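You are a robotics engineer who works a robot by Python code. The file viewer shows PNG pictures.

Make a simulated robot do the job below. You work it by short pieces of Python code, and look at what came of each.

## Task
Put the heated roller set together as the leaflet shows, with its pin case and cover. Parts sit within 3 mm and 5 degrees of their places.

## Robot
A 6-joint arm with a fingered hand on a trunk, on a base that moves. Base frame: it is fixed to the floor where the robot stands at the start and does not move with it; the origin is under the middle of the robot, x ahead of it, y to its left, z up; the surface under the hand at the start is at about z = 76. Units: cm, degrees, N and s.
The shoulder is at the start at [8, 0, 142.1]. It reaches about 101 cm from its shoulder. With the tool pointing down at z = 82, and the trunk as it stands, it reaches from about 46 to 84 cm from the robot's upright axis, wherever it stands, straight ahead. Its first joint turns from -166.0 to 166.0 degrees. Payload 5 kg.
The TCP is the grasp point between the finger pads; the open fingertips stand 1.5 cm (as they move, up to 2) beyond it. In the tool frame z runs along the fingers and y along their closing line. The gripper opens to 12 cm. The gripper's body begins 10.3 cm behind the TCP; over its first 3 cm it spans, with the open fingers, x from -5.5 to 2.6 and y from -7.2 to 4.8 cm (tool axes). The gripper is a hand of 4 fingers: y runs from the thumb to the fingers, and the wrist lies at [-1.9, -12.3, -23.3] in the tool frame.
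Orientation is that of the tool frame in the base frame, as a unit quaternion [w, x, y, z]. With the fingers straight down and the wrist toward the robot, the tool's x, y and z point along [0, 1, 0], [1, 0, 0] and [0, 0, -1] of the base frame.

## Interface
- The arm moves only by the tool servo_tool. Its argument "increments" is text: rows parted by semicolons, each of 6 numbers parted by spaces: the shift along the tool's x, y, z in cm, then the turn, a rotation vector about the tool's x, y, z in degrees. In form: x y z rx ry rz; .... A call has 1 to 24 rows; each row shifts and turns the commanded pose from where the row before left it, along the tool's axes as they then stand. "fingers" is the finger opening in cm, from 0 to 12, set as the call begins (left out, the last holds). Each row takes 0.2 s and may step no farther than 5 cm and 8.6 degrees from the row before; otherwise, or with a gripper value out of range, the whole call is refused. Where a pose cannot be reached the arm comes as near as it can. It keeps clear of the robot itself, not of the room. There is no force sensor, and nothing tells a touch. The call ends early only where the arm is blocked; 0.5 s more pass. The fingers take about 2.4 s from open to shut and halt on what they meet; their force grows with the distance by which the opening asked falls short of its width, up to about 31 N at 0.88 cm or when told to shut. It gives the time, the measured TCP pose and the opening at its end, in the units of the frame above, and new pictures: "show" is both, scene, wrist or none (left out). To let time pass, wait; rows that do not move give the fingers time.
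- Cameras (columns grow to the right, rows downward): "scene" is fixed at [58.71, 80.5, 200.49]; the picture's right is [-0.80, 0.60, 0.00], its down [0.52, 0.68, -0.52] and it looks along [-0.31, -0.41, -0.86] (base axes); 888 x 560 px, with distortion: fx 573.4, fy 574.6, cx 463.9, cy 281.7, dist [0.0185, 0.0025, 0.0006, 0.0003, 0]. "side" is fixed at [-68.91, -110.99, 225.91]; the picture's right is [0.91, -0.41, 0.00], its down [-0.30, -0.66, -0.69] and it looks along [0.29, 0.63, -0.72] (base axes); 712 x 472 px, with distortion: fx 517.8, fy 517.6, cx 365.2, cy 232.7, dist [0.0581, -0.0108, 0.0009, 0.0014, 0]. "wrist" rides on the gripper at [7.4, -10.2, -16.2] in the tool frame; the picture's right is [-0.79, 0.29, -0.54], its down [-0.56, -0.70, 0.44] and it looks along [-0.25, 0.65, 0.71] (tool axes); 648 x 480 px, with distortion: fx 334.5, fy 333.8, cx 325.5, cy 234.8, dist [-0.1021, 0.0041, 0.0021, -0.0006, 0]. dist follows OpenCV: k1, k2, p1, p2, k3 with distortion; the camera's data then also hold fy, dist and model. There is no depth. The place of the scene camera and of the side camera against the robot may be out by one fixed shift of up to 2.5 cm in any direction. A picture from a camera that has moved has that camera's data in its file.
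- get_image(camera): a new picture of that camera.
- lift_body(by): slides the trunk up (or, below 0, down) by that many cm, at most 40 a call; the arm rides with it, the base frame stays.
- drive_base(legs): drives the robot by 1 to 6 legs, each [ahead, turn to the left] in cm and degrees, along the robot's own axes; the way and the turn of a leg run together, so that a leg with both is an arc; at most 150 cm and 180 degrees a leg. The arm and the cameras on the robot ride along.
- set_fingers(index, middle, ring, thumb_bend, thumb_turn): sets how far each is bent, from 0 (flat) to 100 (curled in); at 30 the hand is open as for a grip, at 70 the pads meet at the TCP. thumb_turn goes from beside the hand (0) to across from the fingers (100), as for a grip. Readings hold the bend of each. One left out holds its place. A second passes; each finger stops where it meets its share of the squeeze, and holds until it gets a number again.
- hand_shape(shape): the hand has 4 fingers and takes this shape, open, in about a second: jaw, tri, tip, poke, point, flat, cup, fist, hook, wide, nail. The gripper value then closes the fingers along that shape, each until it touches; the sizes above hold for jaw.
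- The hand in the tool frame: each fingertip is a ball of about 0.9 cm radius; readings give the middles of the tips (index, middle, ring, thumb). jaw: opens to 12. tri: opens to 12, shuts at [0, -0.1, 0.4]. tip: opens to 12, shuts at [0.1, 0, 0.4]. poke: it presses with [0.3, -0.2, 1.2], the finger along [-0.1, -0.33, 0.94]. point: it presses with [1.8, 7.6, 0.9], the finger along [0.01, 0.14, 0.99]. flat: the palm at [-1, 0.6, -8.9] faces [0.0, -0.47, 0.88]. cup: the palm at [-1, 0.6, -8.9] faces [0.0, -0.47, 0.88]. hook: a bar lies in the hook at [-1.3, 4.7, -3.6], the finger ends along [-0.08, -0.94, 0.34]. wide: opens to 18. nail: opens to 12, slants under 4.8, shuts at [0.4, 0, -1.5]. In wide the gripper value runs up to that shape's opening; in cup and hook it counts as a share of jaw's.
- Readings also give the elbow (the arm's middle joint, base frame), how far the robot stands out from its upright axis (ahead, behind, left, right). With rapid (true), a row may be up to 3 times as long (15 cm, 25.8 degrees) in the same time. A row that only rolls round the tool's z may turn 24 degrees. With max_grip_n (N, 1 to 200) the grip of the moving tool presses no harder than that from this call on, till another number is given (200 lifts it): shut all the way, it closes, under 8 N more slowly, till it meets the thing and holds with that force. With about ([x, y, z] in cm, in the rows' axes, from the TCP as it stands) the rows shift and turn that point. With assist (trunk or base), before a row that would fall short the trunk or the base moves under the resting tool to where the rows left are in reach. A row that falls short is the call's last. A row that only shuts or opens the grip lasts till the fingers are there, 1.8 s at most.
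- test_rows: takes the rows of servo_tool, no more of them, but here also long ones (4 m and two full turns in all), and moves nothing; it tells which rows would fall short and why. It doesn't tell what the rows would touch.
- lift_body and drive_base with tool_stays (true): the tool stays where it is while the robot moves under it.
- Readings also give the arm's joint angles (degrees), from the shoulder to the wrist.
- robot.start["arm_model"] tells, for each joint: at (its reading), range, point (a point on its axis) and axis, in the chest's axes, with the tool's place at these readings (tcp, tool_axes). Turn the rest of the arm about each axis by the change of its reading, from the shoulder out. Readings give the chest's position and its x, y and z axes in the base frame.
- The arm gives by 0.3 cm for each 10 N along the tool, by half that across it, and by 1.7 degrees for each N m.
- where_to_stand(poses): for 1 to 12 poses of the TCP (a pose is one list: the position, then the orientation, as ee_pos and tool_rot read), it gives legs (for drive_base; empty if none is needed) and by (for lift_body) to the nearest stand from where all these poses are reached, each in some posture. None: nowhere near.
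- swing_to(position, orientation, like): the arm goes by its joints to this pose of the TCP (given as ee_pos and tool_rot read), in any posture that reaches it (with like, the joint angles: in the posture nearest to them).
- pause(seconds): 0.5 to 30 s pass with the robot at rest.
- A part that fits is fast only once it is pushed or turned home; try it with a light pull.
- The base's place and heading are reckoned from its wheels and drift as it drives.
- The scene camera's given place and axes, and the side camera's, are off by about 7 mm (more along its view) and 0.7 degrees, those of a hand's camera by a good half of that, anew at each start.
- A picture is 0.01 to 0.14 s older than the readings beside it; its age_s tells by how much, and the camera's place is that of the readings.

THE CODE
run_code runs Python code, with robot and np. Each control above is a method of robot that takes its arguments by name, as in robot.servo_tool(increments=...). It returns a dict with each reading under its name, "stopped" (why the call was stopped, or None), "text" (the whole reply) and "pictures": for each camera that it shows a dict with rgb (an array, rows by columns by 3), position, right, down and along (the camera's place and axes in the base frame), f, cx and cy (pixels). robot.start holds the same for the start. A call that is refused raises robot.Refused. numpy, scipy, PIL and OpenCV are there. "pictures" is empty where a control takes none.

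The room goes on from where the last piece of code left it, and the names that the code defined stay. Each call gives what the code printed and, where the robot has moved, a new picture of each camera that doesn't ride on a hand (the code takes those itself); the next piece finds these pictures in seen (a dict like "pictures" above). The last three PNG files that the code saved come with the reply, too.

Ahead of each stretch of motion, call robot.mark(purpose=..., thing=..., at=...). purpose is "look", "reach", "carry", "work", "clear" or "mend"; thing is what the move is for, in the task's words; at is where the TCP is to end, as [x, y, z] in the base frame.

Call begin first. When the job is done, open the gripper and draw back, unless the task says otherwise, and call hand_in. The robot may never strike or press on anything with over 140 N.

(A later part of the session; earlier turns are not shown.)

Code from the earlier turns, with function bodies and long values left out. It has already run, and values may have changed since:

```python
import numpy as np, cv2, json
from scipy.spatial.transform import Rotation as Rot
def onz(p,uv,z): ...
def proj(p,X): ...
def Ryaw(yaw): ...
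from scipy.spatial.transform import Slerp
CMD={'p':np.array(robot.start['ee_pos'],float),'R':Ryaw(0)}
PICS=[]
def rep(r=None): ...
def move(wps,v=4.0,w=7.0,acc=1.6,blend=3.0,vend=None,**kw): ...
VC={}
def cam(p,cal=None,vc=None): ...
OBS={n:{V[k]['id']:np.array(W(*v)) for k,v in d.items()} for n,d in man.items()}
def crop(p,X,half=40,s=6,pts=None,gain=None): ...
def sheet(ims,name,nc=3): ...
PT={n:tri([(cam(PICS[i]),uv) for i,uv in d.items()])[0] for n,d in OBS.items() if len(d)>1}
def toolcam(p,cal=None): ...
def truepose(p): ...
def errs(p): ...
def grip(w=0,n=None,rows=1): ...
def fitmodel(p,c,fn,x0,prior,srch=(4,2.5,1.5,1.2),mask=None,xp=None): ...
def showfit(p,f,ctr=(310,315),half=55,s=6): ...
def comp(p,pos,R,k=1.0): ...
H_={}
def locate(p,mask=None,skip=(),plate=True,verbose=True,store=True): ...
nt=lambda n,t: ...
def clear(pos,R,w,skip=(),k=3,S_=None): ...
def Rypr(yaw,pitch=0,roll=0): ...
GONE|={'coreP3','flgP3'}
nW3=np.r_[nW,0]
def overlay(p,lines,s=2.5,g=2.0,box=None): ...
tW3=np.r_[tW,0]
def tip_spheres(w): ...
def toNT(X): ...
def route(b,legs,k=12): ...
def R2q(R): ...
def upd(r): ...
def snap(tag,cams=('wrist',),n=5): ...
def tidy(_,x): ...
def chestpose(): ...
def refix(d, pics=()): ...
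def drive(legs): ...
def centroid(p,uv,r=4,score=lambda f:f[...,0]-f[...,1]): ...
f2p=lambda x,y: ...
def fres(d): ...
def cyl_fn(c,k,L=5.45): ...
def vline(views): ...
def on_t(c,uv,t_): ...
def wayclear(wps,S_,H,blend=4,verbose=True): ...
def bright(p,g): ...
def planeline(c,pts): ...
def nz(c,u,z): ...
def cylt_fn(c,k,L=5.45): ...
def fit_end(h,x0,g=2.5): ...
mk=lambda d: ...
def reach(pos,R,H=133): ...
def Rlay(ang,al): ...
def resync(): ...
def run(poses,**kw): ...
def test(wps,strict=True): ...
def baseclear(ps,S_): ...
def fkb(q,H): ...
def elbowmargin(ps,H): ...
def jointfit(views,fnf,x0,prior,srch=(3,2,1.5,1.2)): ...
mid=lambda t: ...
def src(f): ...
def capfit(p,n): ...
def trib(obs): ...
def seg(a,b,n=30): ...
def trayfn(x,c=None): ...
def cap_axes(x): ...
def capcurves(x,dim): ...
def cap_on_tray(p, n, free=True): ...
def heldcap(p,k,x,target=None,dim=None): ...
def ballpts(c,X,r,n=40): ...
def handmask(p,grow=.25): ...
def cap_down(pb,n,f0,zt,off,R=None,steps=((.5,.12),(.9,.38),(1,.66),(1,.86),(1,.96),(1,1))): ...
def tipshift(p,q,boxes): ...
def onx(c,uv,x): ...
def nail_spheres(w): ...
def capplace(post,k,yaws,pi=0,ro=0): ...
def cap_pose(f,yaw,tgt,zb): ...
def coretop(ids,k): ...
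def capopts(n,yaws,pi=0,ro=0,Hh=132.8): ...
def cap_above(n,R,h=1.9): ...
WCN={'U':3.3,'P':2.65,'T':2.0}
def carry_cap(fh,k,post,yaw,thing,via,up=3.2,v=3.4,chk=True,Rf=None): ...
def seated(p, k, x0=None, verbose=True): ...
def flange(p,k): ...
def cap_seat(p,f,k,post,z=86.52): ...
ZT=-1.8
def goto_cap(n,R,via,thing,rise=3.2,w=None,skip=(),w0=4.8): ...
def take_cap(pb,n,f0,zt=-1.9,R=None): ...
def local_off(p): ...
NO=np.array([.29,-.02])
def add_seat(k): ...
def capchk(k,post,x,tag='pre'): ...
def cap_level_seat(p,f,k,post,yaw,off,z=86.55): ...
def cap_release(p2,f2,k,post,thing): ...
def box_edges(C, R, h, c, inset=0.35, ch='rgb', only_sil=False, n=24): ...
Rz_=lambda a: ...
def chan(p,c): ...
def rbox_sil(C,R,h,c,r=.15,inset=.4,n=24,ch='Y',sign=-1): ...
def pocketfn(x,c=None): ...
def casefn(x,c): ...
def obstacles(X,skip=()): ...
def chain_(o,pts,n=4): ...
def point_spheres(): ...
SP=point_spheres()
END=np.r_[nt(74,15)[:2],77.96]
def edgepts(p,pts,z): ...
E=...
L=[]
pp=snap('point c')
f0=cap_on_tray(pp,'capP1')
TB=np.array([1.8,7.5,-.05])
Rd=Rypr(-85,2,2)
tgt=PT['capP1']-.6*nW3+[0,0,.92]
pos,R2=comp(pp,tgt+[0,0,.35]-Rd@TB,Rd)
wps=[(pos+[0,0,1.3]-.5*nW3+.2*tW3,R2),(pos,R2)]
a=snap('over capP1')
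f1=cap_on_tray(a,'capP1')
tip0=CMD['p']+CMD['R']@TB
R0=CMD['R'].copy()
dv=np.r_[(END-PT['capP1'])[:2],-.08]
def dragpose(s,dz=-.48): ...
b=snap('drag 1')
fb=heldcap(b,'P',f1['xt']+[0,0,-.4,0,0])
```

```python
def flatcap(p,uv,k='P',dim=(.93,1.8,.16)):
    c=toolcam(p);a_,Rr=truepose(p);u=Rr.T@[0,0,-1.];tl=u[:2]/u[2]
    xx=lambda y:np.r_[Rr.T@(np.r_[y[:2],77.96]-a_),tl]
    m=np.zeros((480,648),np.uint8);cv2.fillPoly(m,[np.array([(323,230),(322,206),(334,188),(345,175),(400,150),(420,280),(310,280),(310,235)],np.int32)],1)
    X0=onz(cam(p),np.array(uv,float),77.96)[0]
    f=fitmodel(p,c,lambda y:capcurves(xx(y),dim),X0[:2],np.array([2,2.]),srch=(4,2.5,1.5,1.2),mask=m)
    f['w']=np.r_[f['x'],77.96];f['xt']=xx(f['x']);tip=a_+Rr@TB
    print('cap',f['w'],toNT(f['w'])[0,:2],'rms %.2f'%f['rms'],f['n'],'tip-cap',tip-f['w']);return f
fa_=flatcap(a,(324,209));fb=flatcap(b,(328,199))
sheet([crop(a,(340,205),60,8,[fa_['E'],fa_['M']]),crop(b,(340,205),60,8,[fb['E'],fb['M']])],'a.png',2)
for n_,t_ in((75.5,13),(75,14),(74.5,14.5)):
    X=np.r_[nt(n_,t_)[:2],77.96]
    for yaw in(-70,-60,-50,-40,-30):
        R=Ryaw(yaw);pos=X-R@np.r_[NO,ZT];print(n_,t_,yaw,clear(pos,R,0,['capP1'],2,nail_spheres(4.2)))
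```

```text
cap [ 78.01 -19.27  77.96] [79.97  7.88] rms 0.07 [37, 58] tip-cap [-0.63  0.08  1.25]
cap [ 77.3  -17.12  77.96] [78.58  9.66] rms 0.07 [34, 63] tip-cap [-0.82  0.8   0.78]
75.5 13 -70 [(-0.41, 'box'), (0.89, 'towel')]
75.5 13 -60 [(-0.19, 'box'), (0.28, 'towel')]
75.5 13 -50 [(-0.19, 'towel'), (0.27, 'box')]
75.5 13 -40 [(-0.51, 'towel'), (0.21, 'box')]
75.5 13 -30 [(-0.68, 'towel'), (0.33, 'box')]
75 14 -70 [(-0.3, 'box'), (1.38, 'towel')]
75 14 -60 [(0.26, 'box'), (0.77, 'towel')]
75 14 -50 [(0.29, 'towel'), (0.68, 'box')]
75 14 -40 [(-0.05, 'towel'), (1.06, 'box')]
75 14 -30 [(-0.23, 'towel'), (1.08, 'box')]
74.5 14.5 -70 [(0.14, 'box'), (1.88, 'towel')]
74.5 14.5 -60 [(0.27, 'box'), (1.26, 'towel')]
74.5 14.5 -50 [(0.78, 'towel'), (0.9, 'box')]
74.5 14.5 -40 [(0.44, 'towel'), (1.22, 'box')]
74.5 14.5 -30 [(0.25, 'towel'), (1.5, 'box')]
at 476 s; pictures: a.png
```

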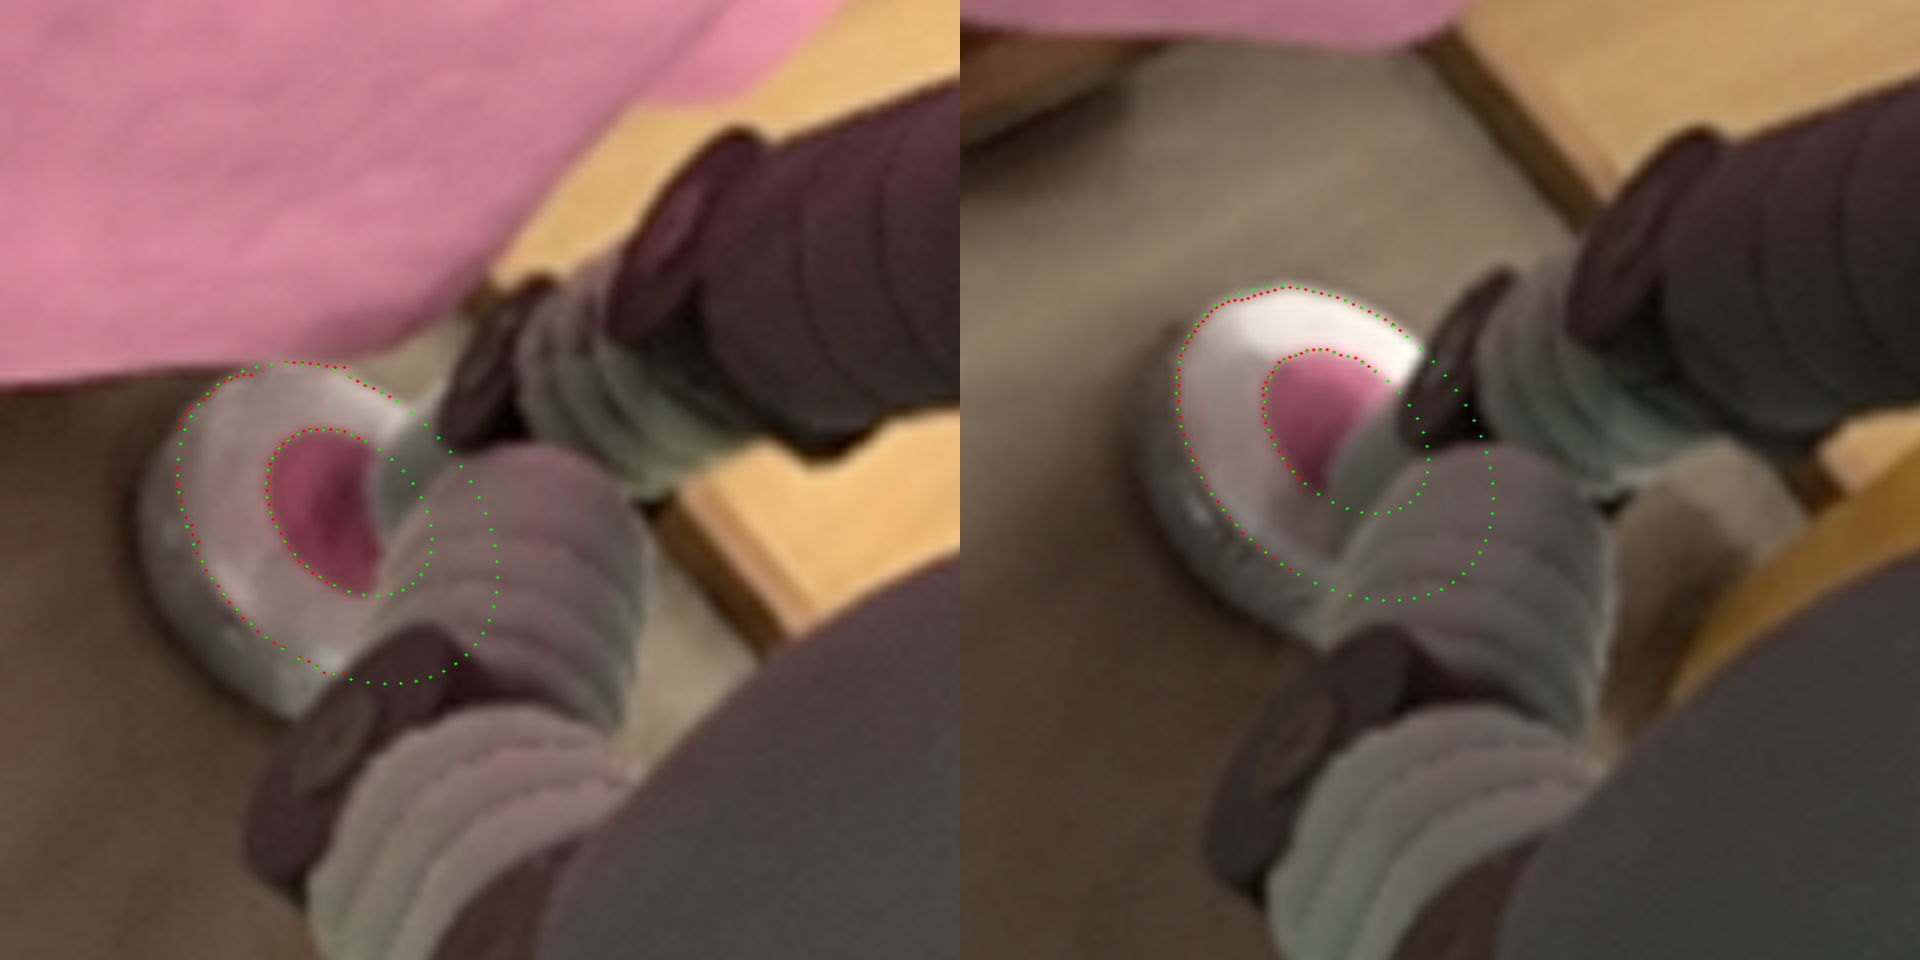

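```python
PT['capP1']=fb['w'].copy();OBS['capP1']={}
a_,Rr=truepose(b);tipT=a_+Rr@TB;R0=CMD['R'].copy();tipC=CMD['p']+R0@TB
u=np.r_[(END-PT['capP1'])[:2],0];L=np.linalg.norm(u);u/=L
st=tipC+np.r_[(PT['capP1']-.85*u-tipT)[:2],0];LD=L*1.24
def dragpose(s,dz=0):
    R=Rz_(26*s)@R0;return st+[0,0,dz]+(u*LD+[0,0,-.06])*s-R@TB,R
print(L,[clear(dragpose(s)[0]+[-.25,0,-.5],dragpose(s)[1],0,['capP1'],2,SP) for s in(0,.2,.4,.6,.8,1)])
m_=lambda X:(X-R0@TB,R0)
run([m_(tipC+[0,0,.4]),m_(.5*tipC+.5*st+[0,0,.55]),m_(st+[0,0,.4]),dragpose(0),dragpose(.02),dragpose(.09),dragpose(.2),dragpose(.33),dragpose(.46),dragpose(.56),dragpose(.6)])
b2=snap('drag 2');locate(b2,plate=False,skip=['capP1'],verbose=False)
sheet([crop(b2,(340,205),60,8)],'a.png',1)
fb2=flatcap(b2,(328,207));sheet([crop(b2,(340,205),60,8,[fb2['E'],fb2['M']])],'a.png',1)
```

```text
7.032356621453238 [[(1.35, 'towel'), (1.55, 'box')], [(2.48, 'towel'), (2.55, 'box')], [(3.21, 'box'), (3.63, 'towel')], [(3.89, 'box'), (4.25, 'cover')], [(3.64, 'cover'), (5.0, 'box')], [(3.1, 'cover'), (6.34, 'box')]]
t 478.5 pos [71.38, -6.76, 78.91] err [-0.18 -0.08 -0.49] rot err [-0.47  0.31 -0.24] w 0.0 H 132.8 stop None q [-3.7, 30.1, 0.0, 71.2, -32.4, -87.5, 69.8]
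cap [ 76.28 -12.96  77.96] [76.23 13.24] rms 0.06 [13, 1] tip-cap [-0.51 -0.11  0.87]
at 478 s; pictures: scene, side, a.png
```

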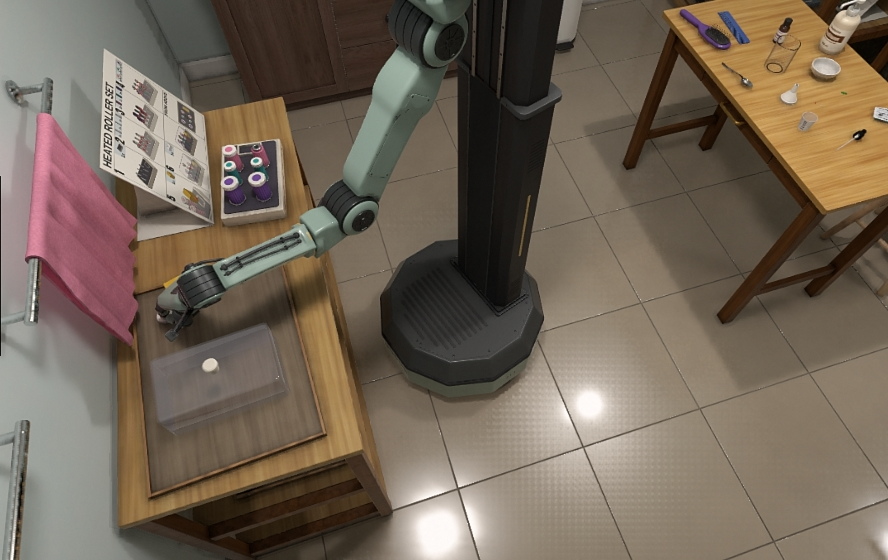

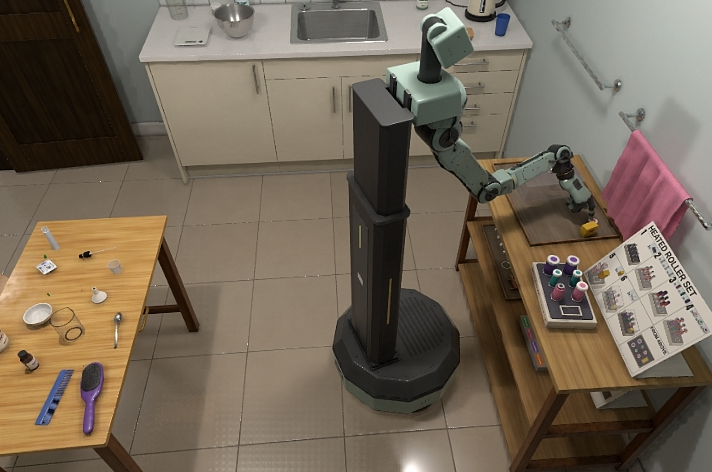

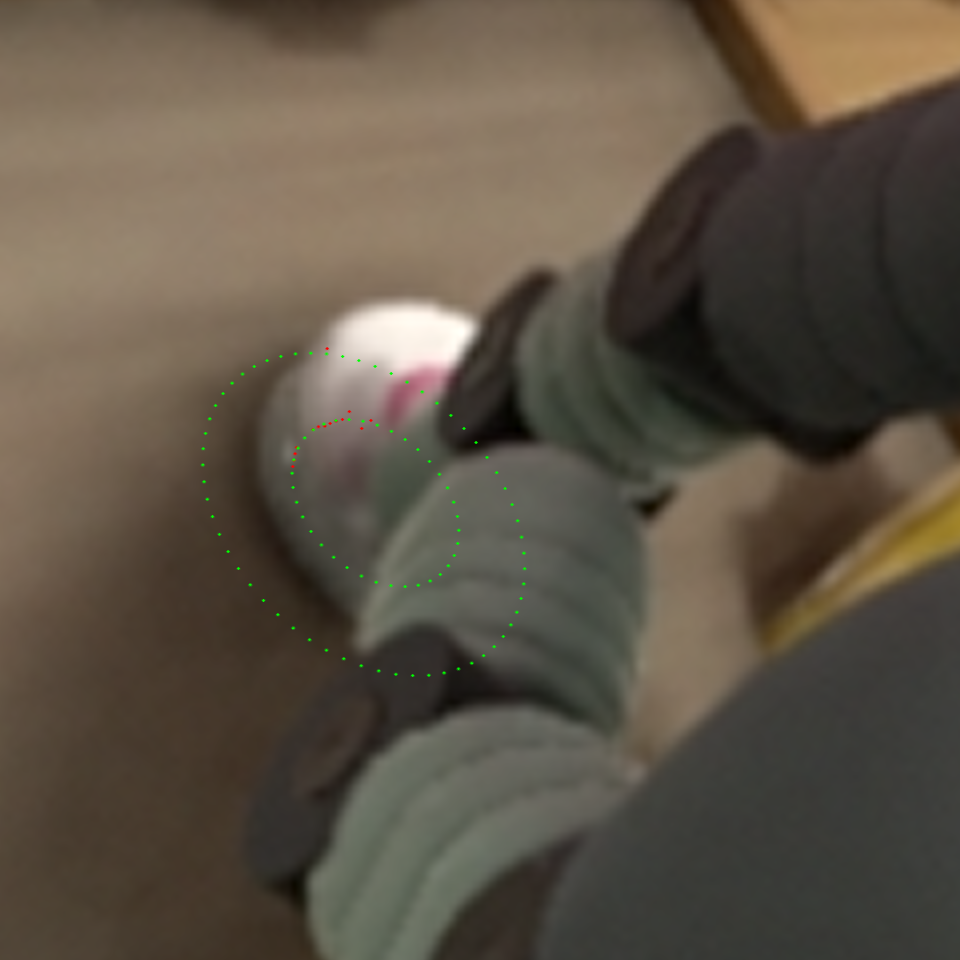

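```python
fb2=flatcap(b2,(338.5,201.5));sheet([crop(b2,(340,205),60,8,[fb2['E'],fb2['M']])],'a.png',1)
```

```text
cap [ 76.21 -14.42  77.96] [76.65 11.84] rms 0.06 [10, 36] tip-cap [-0.44  1.35  0.87]
at 478 s; pictures: a.png
```

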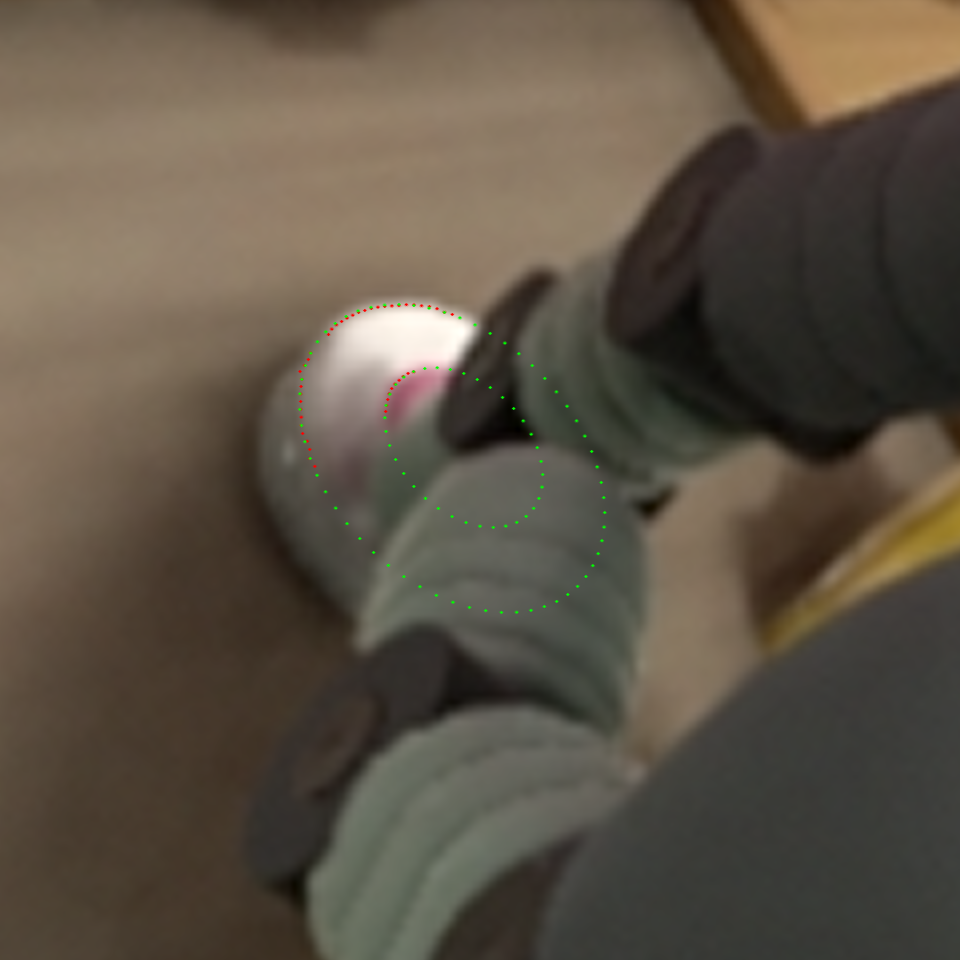

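```python
PT['capP1']=fb2['w'].copy()
a_,Rr=truepose(b2);tipT=a_+Rr@TB;R0=CMD['R'].copy();tipC=CMD['p']+R0@TB
END=np.r_[nt(73.4,15.5)[:2],77.96];u=np.r_[(END-PT['capP1'])[:2],0];L=np.linalg.norm(u);u/=L
st=tipC+np.r_[(PT['capP1']-3.1*u-tipT)[:2],-.85];LD=L+.45
def dragpose(s,dz=0):
    R=Rz_(14*s)@R0;return st+[0,0,dz]+u*LD*s-R@TB,R
print(L,[clear(dragpose(s)[0]+[-.2,0,-.5],dragpose(s)[1],0,['capP1'],2,SP) for s in(0,.25,.5,.75,1)])
for y_ in(0,-6,-12):
    R=Rz_(y_)@R0;print(y_,clear(st-R@TB+[-.2,0,-.5],R,0,['capP1'],2,SP),reach(st-R@TB,R,132.8))
```

```text
4.893283388998625 [[(0.3, 'box'), (1.87, 'towel')], [(1.12, 'box'), (2.77, 'towel')], [(1.95, 'box'), (3.66, 'towel')], [(2.77, 'box'), (4.55, 'towel')], [(3.6, 'box'), (5.44, 'towel')]]
0 [(0.3, 'box'), (1.87, 'towel')] el65 w-83
-6 [(0.94, 'box'), (1.85, 'towel')] el60 w-84
-12 [(1.57, 'box'), (1.83, 'towel')] el53 w-86
at 478 s; pictures: none, as the robot has not moved
```

```python
def dragpose(s,dz=0):
    R=Rz_(-8+20*s)@R0;return st+[0,0,dz]+u*LD*s-R@TB,R
def tp(X,y_): R=Rz_(y_)@R0;return X-R@TB,R
stU=np.r_[st[:2],tipC[2]]
ps=[tp(tipC+[0,0,.4],0),tp(.68*tipC+.32*stU+[0,0,.6],-3),tp(.22*tipC+.78*stU+[0,0,.6],-6.5),tp(stU+[0,0,.3],-8),tp(stU+[0,0,-.4],-8),dragpose(0),dragpose(.05),dragpose(.17),dragpose(.34),dragpose(.53),dragpose(.72),dragpose(.88),dragpose(.97),dragpose(1)]
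print([clear(P_+[-.2,0,-.5],R_,0,['capP1'],1,SP)[0] for P_,R_ in ps])
run(ps)
b3=snap('drag 3');locate(b3,plate=False,skip=['capP1'],verbose=False)
sheet([crop(b3,(340,230),80,6)],'a.png',1);print(proj(cam(b3),END))
```

```text
[(3.94, 'box'), (3.37, 'box'), (2.38, 'box'), (1.57, 'box'), (1.26, 'box'), (1.16, 'box'), (1.29, 'box'), (1.62, 'box'), (2.08, 'box'), (2.59, 'box'), (3.09, 'box'), (3.51, 'box'), (3.75, 'box'), (3.83, 'box')]
t 481.5 pos [69.73, -7.07, 78.04] err [-0.21 -0.06 -0.51] rot err [-0.34  0.24 -0.11] w 0.0 H 132.8 stop None q [-1.8, 24.5, 0.0, 79.2, -28.1, -82.9, 56.9]
[[321.27 224.27]]
at 482 s; pictures: scene, side, a.png
```

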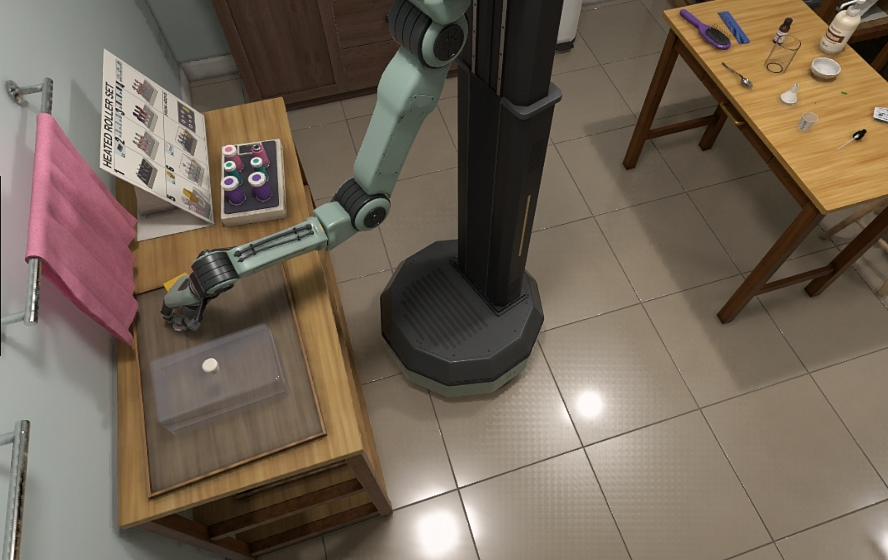

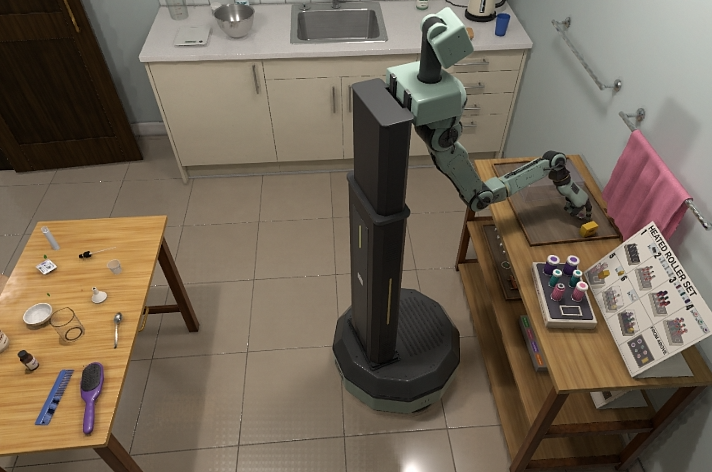

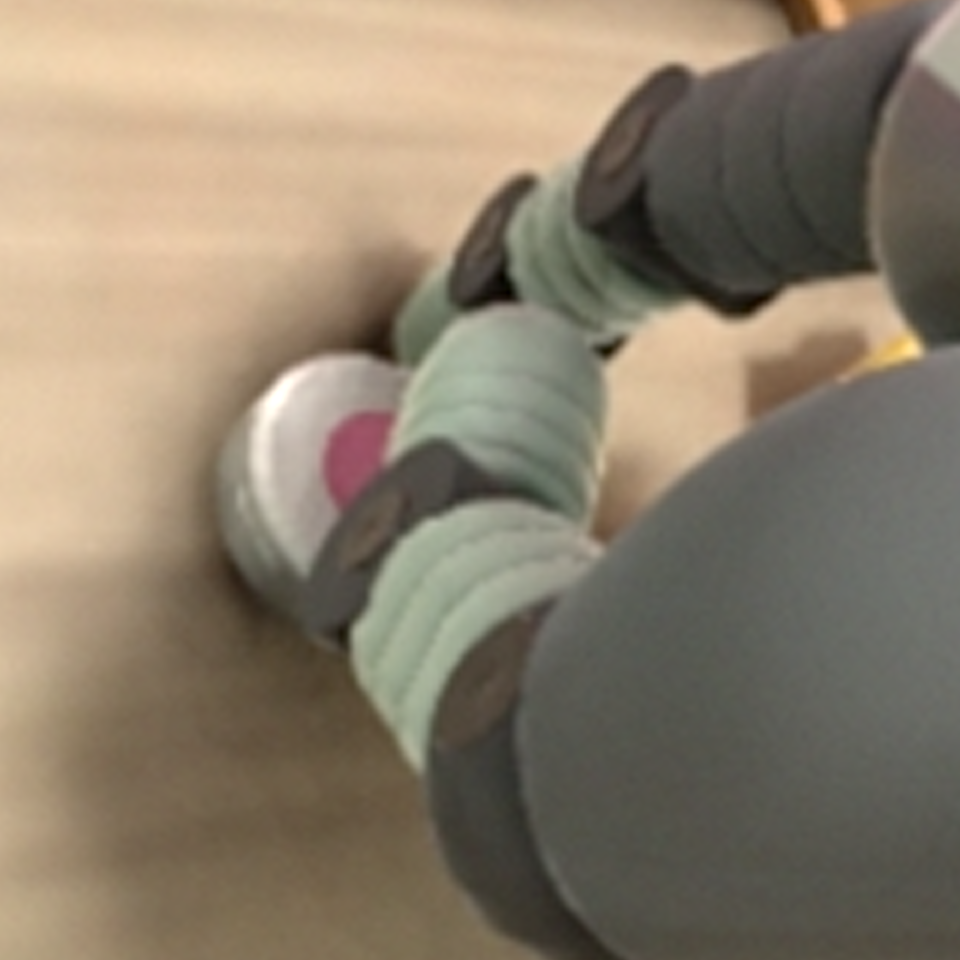

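```python
PT['capP1']=onz(cam(b3),np.array([325,229.7]),77.96)[0];print(PT['capP1'],toNT(PT['capP1']))
capopts('capP1',(-70,-60,-52,-44))
Rn=Ryaw(-54);pos,_=cap_above('capP1',Rn)
robot.mark(purpose='reach',thing='pink cap',at=tidy(0,pos-[0,0,2.3]))
hv=np.r_[CMD['p'][:2]+[.9,-.4],81.9]
print(clear(hv-[0,0,.5],Rn,12,[],3,tip_spheres(12)))
move([(CMD['p']+[.1,-.2,1.6],CMD['R']),(hv,Rn)],v=2,acc=1,blend=1)
r=upd(robot.hand_shape(shape='nail'));rep();print(r['fingertips'])
q=snap('nail again');locate(q,plate=False,skip=['capP1'],verbose=False)
sheet([crop(q,(340,270),120,4)],'a.png',1)
```

```text
[73.9  -9.93 77.96] [[72.97 15.31 77.96]]
   capP1 -70 [(1.38, 'box'), (3.4, 'towel'), (5.39, 'rim')] el57 w-80
   capP1 -60 [(1.07, 'box'), (2.78, 'towel'), (4.82, 'rim')] el62 w-76
   capP1 -52 [(0.98, 'box'), (2.38, 'towel'), (4.44, 'rim')] el66 w-73
   capP1 -44 [(1.19, 'box'), (2.07, 'towel'), (4.13, 'rim')] el69 w-69
[(2.38, 'capP1'), (3.46, 'box'), (3.99, 'towel')]
t 482.6 pos [70.84, -7.45, 81.38] err [-0.   -0.04 -0.52] rot err [-0.11  0.33 -0.16] w 0.0 H 132.8 stop None q [-2.2, 26.7, 0.0, 80.8, -29.8, -85.5, 51.9]
t 483.5 pos [70.76, -7.46, 81.26] err [-0.08 -0.05 -0.64] rot err [ 0.    0.36 -0.16] w 11.55 H 132.8 stop None q [-2.2, 26.7, 0.0, 80.8, -29.8, -85.5, 51.9]
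[[0.15, 6.92, 0.3], [-1.28, -0.47, -5.68], [-3.36, -0.94, -6.6], [0.1, -6.58, 0.35]]
at 484 s; pictures: scene, side, a.png
```

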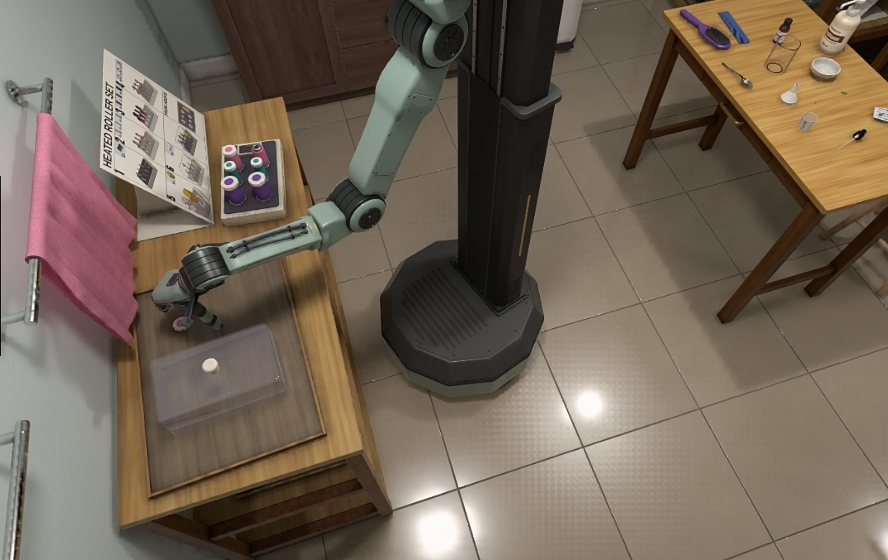

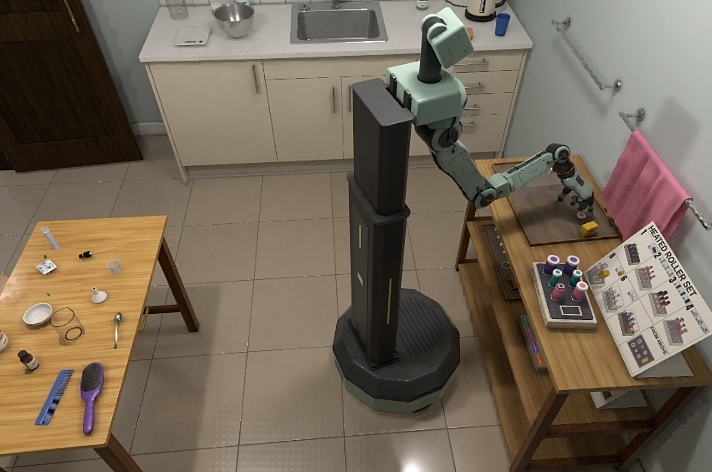

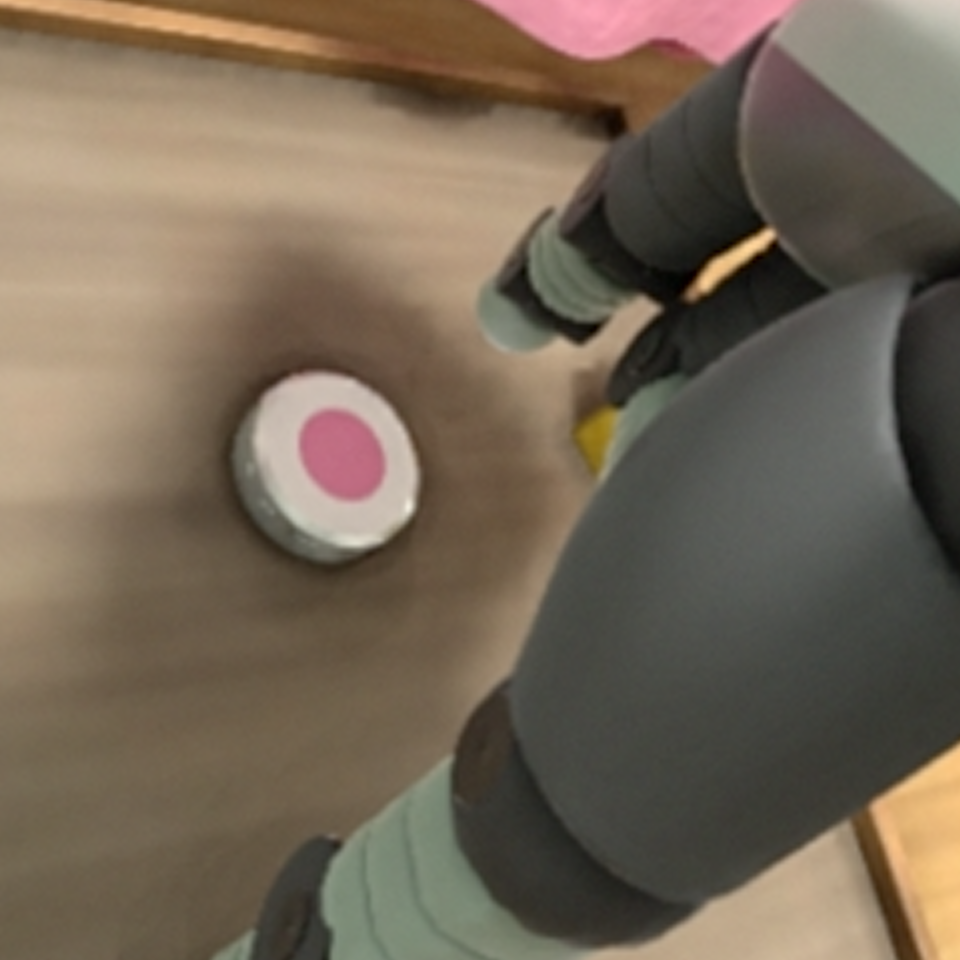

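```python
f0=cap_on_tray(q,'capP1');PT['capP1']=f0['w']
Rn=Ryaw(-56);pos,_=cap_above('capP1',Rn);pos=pos+[0,0,.15];c_=CMD['p'].copy();R0=CMD['R']
sl=Slerp([0,1],Rot.from_matrix([R0,Rn]))
run([(c_+(pos-c_)*[a_,a_,b_],sl(a_).as_matrix()) for a_,b_ in((.03,0),(.1,0),(.22,.02),(.38,.06),(.56,.14),(.74,.28),(.88,.48),(.97,.72),(1,.92),(1,1))],fingers=4.2,max_grip_n=200)
pb=snap('above capP1');locate(pb,skip=['capP1'],plate=False);f0=cap_on_tray(pb,'capP1');print(pb['tips'][[0,3]])
fz=heldcap(pb,'P',f0['xt'],dim=np.array([.93,1.8,.16]))
sheet([showfit(pb,f0,(335,295),75,6),crop(pb,(335,295),150,3)],'a.png',2)
```

```text
capP1 moved [ 0.07 -0.13] dims [0.94 1.81 0.15] rms 0.05 [72, 120] in tool [1.27 3.94 3.4  0.01 0.  ]
t 485.9 pos [73.78, -10.53, 78.04] err [-0.09 -0.25 -0.57] rot err [-0.03  0.47 -0.23] w 4.19 H 132.8 stop None q [0.4, 31.3, 0.0, 67.4, -30.4, -77.7, 55.8]
view 248 vc [0. 0. 0. 0. 0. 0.] sd [0.08 0.08 0.08] plate n 0 rms 0.00 
  true-cmd [-0.13 -0.08 -0.54] [-0.15  0.59 -0.14]
capP1 moved [0.06 0.13] dims [0.94 1.8  0.17] rms 0.06 [62, 89] in tool [ 0.49 -0.21  0.1   0.01  0.  ]
[[ 0.32  3.02 -1.47]
 [ 0.33 -3.1  -1.6 ]]
cap in tool [ 0.54 -0.28 -0.02] lean [ 0.11 -0.55] rms 0.06 [63, 90] world tilt 0.9 bottom [74.02 -9.82 77.04]
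at 486 s; pictures: scene, side, a.png
```

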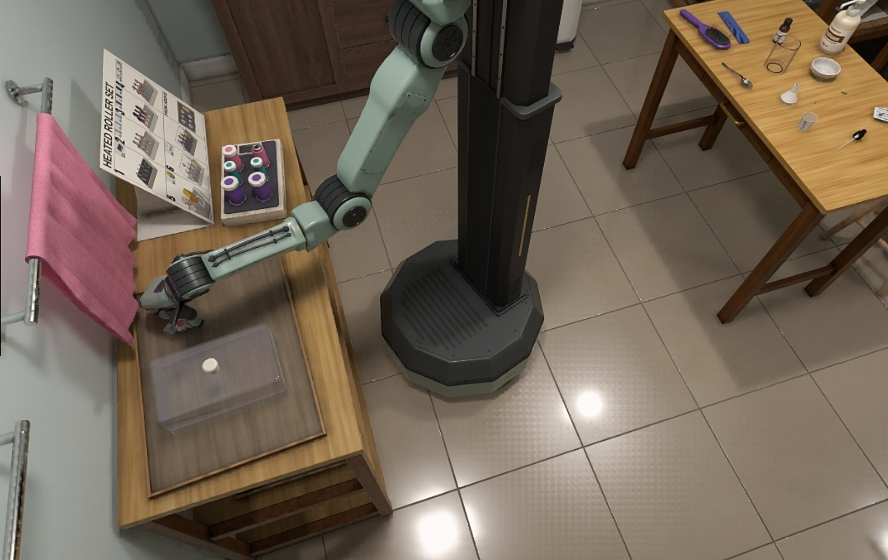

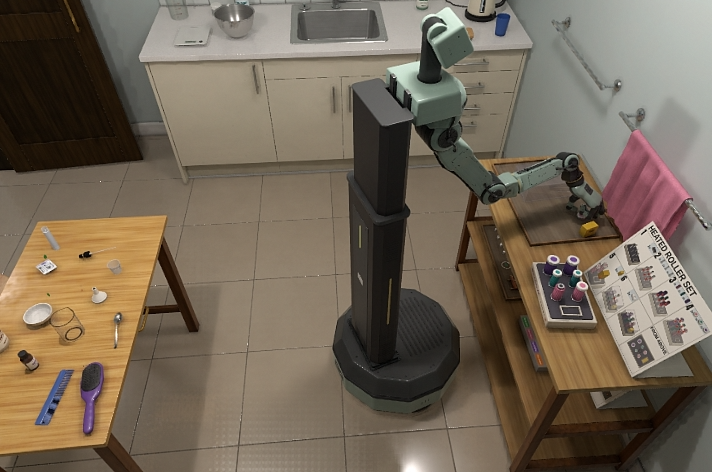

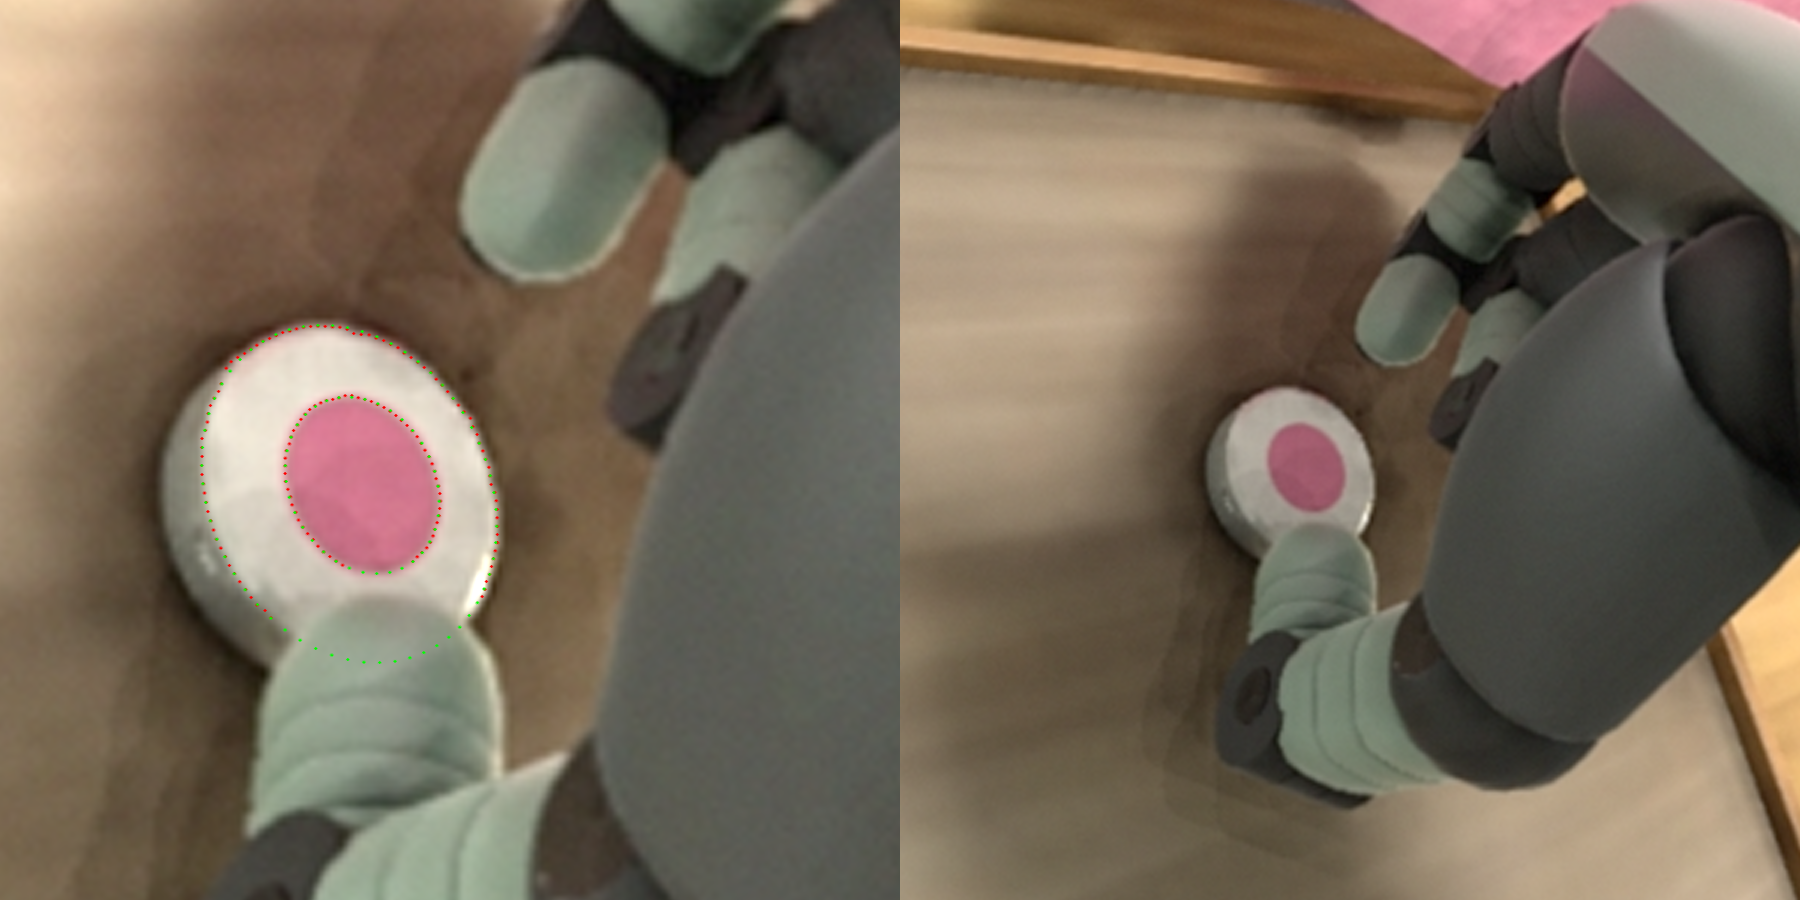

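```python
def take_cap(pb,n,f0,zt=-1.9,R=None):
    k=n[3];a,fa=cap_down(pb,n,f0,zt,NO,R,steps=((.6,.2),(1,.55),(1,.83),(1,.95),(1,1)))
    x=fa['x'];ex=x[0]-NO[0]-(-1.8-x[2])*.5;ey=x[1]-NO[1]+(-1.8-x[2])*.7
    print('offset %.2f %.2f z %.2f'%(ex,ey,x[2]),'held up %.2f'%(errs(a)[0][2]-errs(pb)[0][2]))
    if abs(ex)>.12 or abs(ey)>.25 or x[2]>-1.72:
        sheet([showfit(a,fa,(335,295),75,6)],'a.png',1);print('NOT GRIPPED');return a,fa,False
    grip(WCN[k],5);GONE.add(n)
    h=snap('held '+n);VC[h['id']]=VC[a['id']];fh=heldcap(h,k,fa['x'],PT[n])
    sheet([showfit(a,fa,(335,295),75,6),showfit(h,fh,(335,295),75,6)],'a.png',2);return h,fh,True
h,fh,ok=take_cap(pb,'capP1',f0,zt=-1.88)
capplace('postP1','P',(-75,-68,-60,-52))
```

```text
t 487.0 pos [73.81, -10.18, 76.23] err [-0.12 -0.16 -0.39] rot err [-0.15  0.23 -0.37] w 4.19 H 132.8 stop None q [0.1, 30.9, 0.0, 64.7, -30.9, -74.5, 58.0]
view 249 vc [0. 0. 0. 0. 0. 0.] sd [0.08 0.08 0.08] plate n 0 rms 0.00 
  true-cmd [-0.14 -0.1  -0.35] [-0.27  0.27 -0.33]
cap in tool [ 0.28 -0.08 -1.8 ] lean [ 0.36 -0.56] rms 0.06 [72, 87] world tilt 0.4 bottom [-0.05  0.04 77.03]
offset -0.00 -0.06 z -1.80 held up 0.19
t 488.3 pos [73.72, -10.08, 76.22] err [-0.21 -0.06 -0.4 ] rot err [-0.15  0.23 -0.37] w 3.15 H 132.8 stop None q [0.1, 30.9, 0.0, 64.7, -30.9, -74.5, 58.0]
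[[0.42, 2.38, -1.51], [-1.16, -0.5, -6.18], [-3.35, -0.74, -7.26], [0.36, -2.72, -1.66]]
cap in tool [ 0.27 -0.16 -1.87] lean [ 0.2  -0.38] rms 0.06 [67, 65] world tilt 0.5 bottom [-0.14  0.17 76.94]
   postP1 -75 [(1.2, 'postT1'), (2.35, 'postP2')] el119 w-90 el122 w-95
   postP1 -68 [(1.67, 'postT1'), (1.82, 'postP2')] el119 w-89 el122 w-94
   postP1 -60 [(1.24, 'postP2'), (2.21, 'postT1')] el119 w-88 el122 w-93
   postP1 -52 [(0.72, 'postP2'), (2.63, 'postT1')] el119 w-88 el122 w-93
at 488 s; pictures: scene, side, a.png
```

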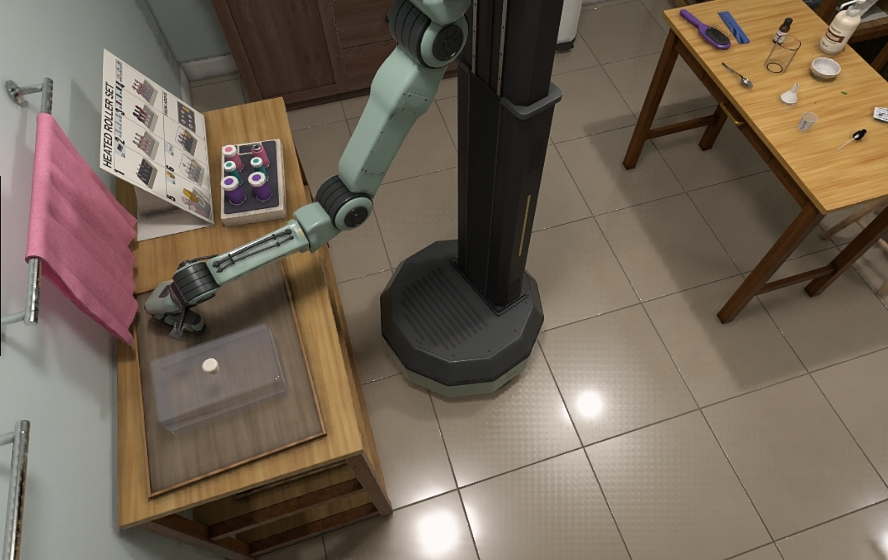

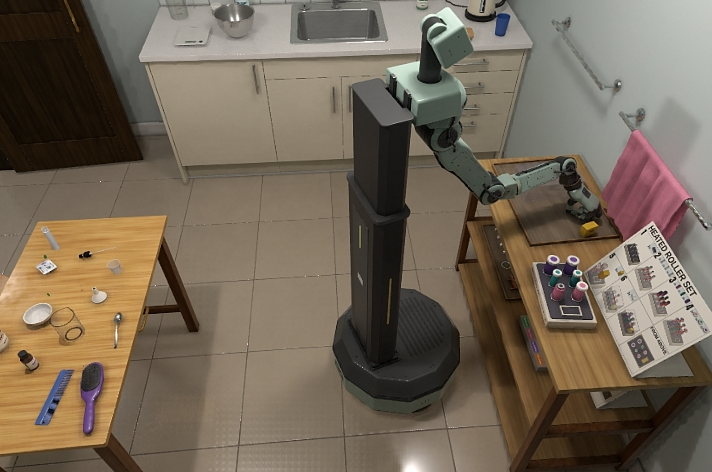

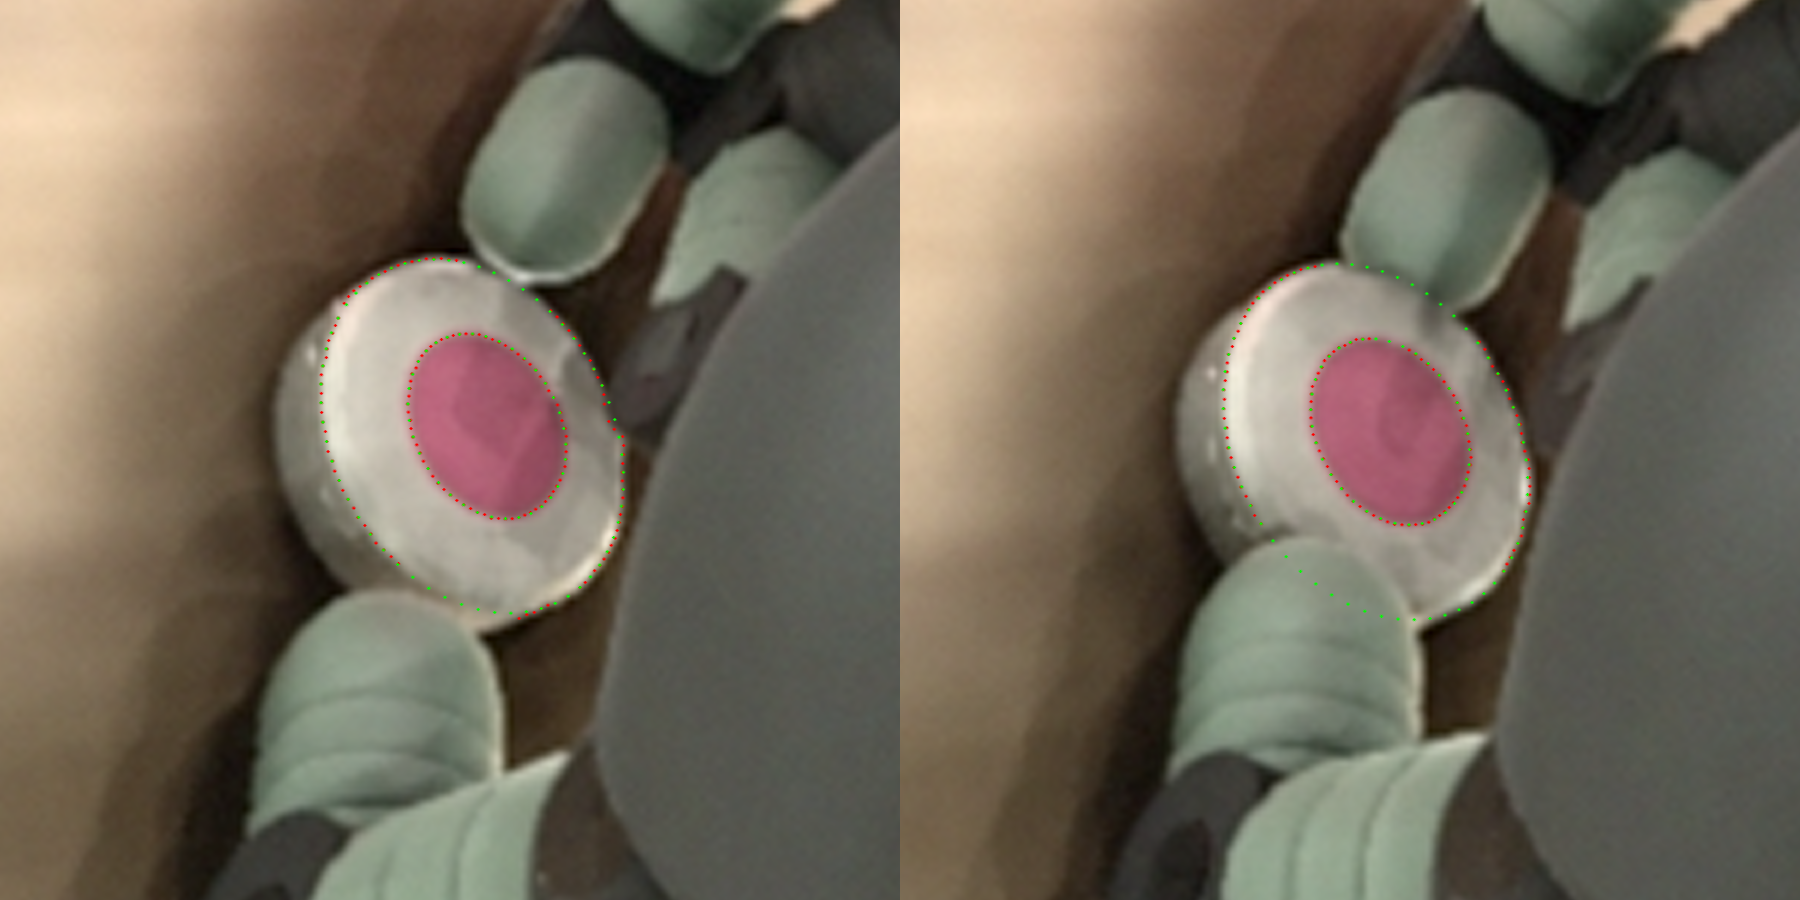

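```python
assert ok
p,f=carry_cap(fh,'P','postP1',-66,'pink cap',[(np.r_[50,-25,90.2],-62)],up=7.5,v=3.8)
POFF=local_off(p);flange(p,'P1');print(POFF)
fs=seated(p,'P2')
```

```text
t 489.3 pos [73.72, -10.14, 77.41] err [-0.21 -0.12 -0.61] rot err [-0.3   0.3  -0.23] w 3.0 H 132.79 stop None q [0.1, 30.8, 0.0, 67.1, -30.6, -76.4, 56.8]
cap in tool [ 0.25 -0.13 -1.72] lean [-0.27 -1.4 ] rms 0.07 [72, 63] world tilt 1.2 bottom [73.83 -9.81 78.16]
[((1.65, 0.0), 'box'), ((1.67, 0.85), 'postT1'), ((2.21, 0.8), 'postU1'), ((2.3, 0.97), 'postP2'), ((2.34, 0.72), 'postU2')]
t 493.6 pos [35.72, -40.98, 87.07] err [-0.33 -0.02 -0.21] rot err [-0.1   0.19  0.1 ] w 3.07 H 132.8 stop None q [52.9, 5.6, 0.0, 121.4, -7.5, -89.2, 9.7]
view 252 vc [-0.1   0.06 -0.19 -0.02  0.06  0.01] sd [0.01 0.01 0.03] plate n 67 rms 0.09 capU3[-0.2 -0.1] capU4[ 0.4 -0.4] capT3[-0.7  0.1] capT4[-0.4 -0.3] capP4[1.7 0.9]
  true-cmd [-0.29  0.05 -0.32] [-0.1   0.3   0.11]
cap in tool [ 0.23 -0.2  -1.71] lean [-0.27  1.7 ] rms 0.06 [72, 52] world tilt 3.0 bottom [-0.17 -0.02 87.63]
  cap U1 [-0.04 -0.01] [1.13]
  cap U2 [-0.04  0.02] [1.13]
  cap T1 [-0.05 -0.05] [0.74]
  cap T2 [-0.05 -0.02] [0.74]
  cap P2 [0.08 0.07] [0.94]
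P1 flange [-0.04  0.16  0.  ] rms 0.29 29
[-0.02  0.  ]
P2 seated off [ 0.07  0.13 87.66] tilt 0.1 if centred [ 0.09  0.02 87.56] rms 0.05 [72, 108]
at 494 s; pictures: scene, side, a.png
```

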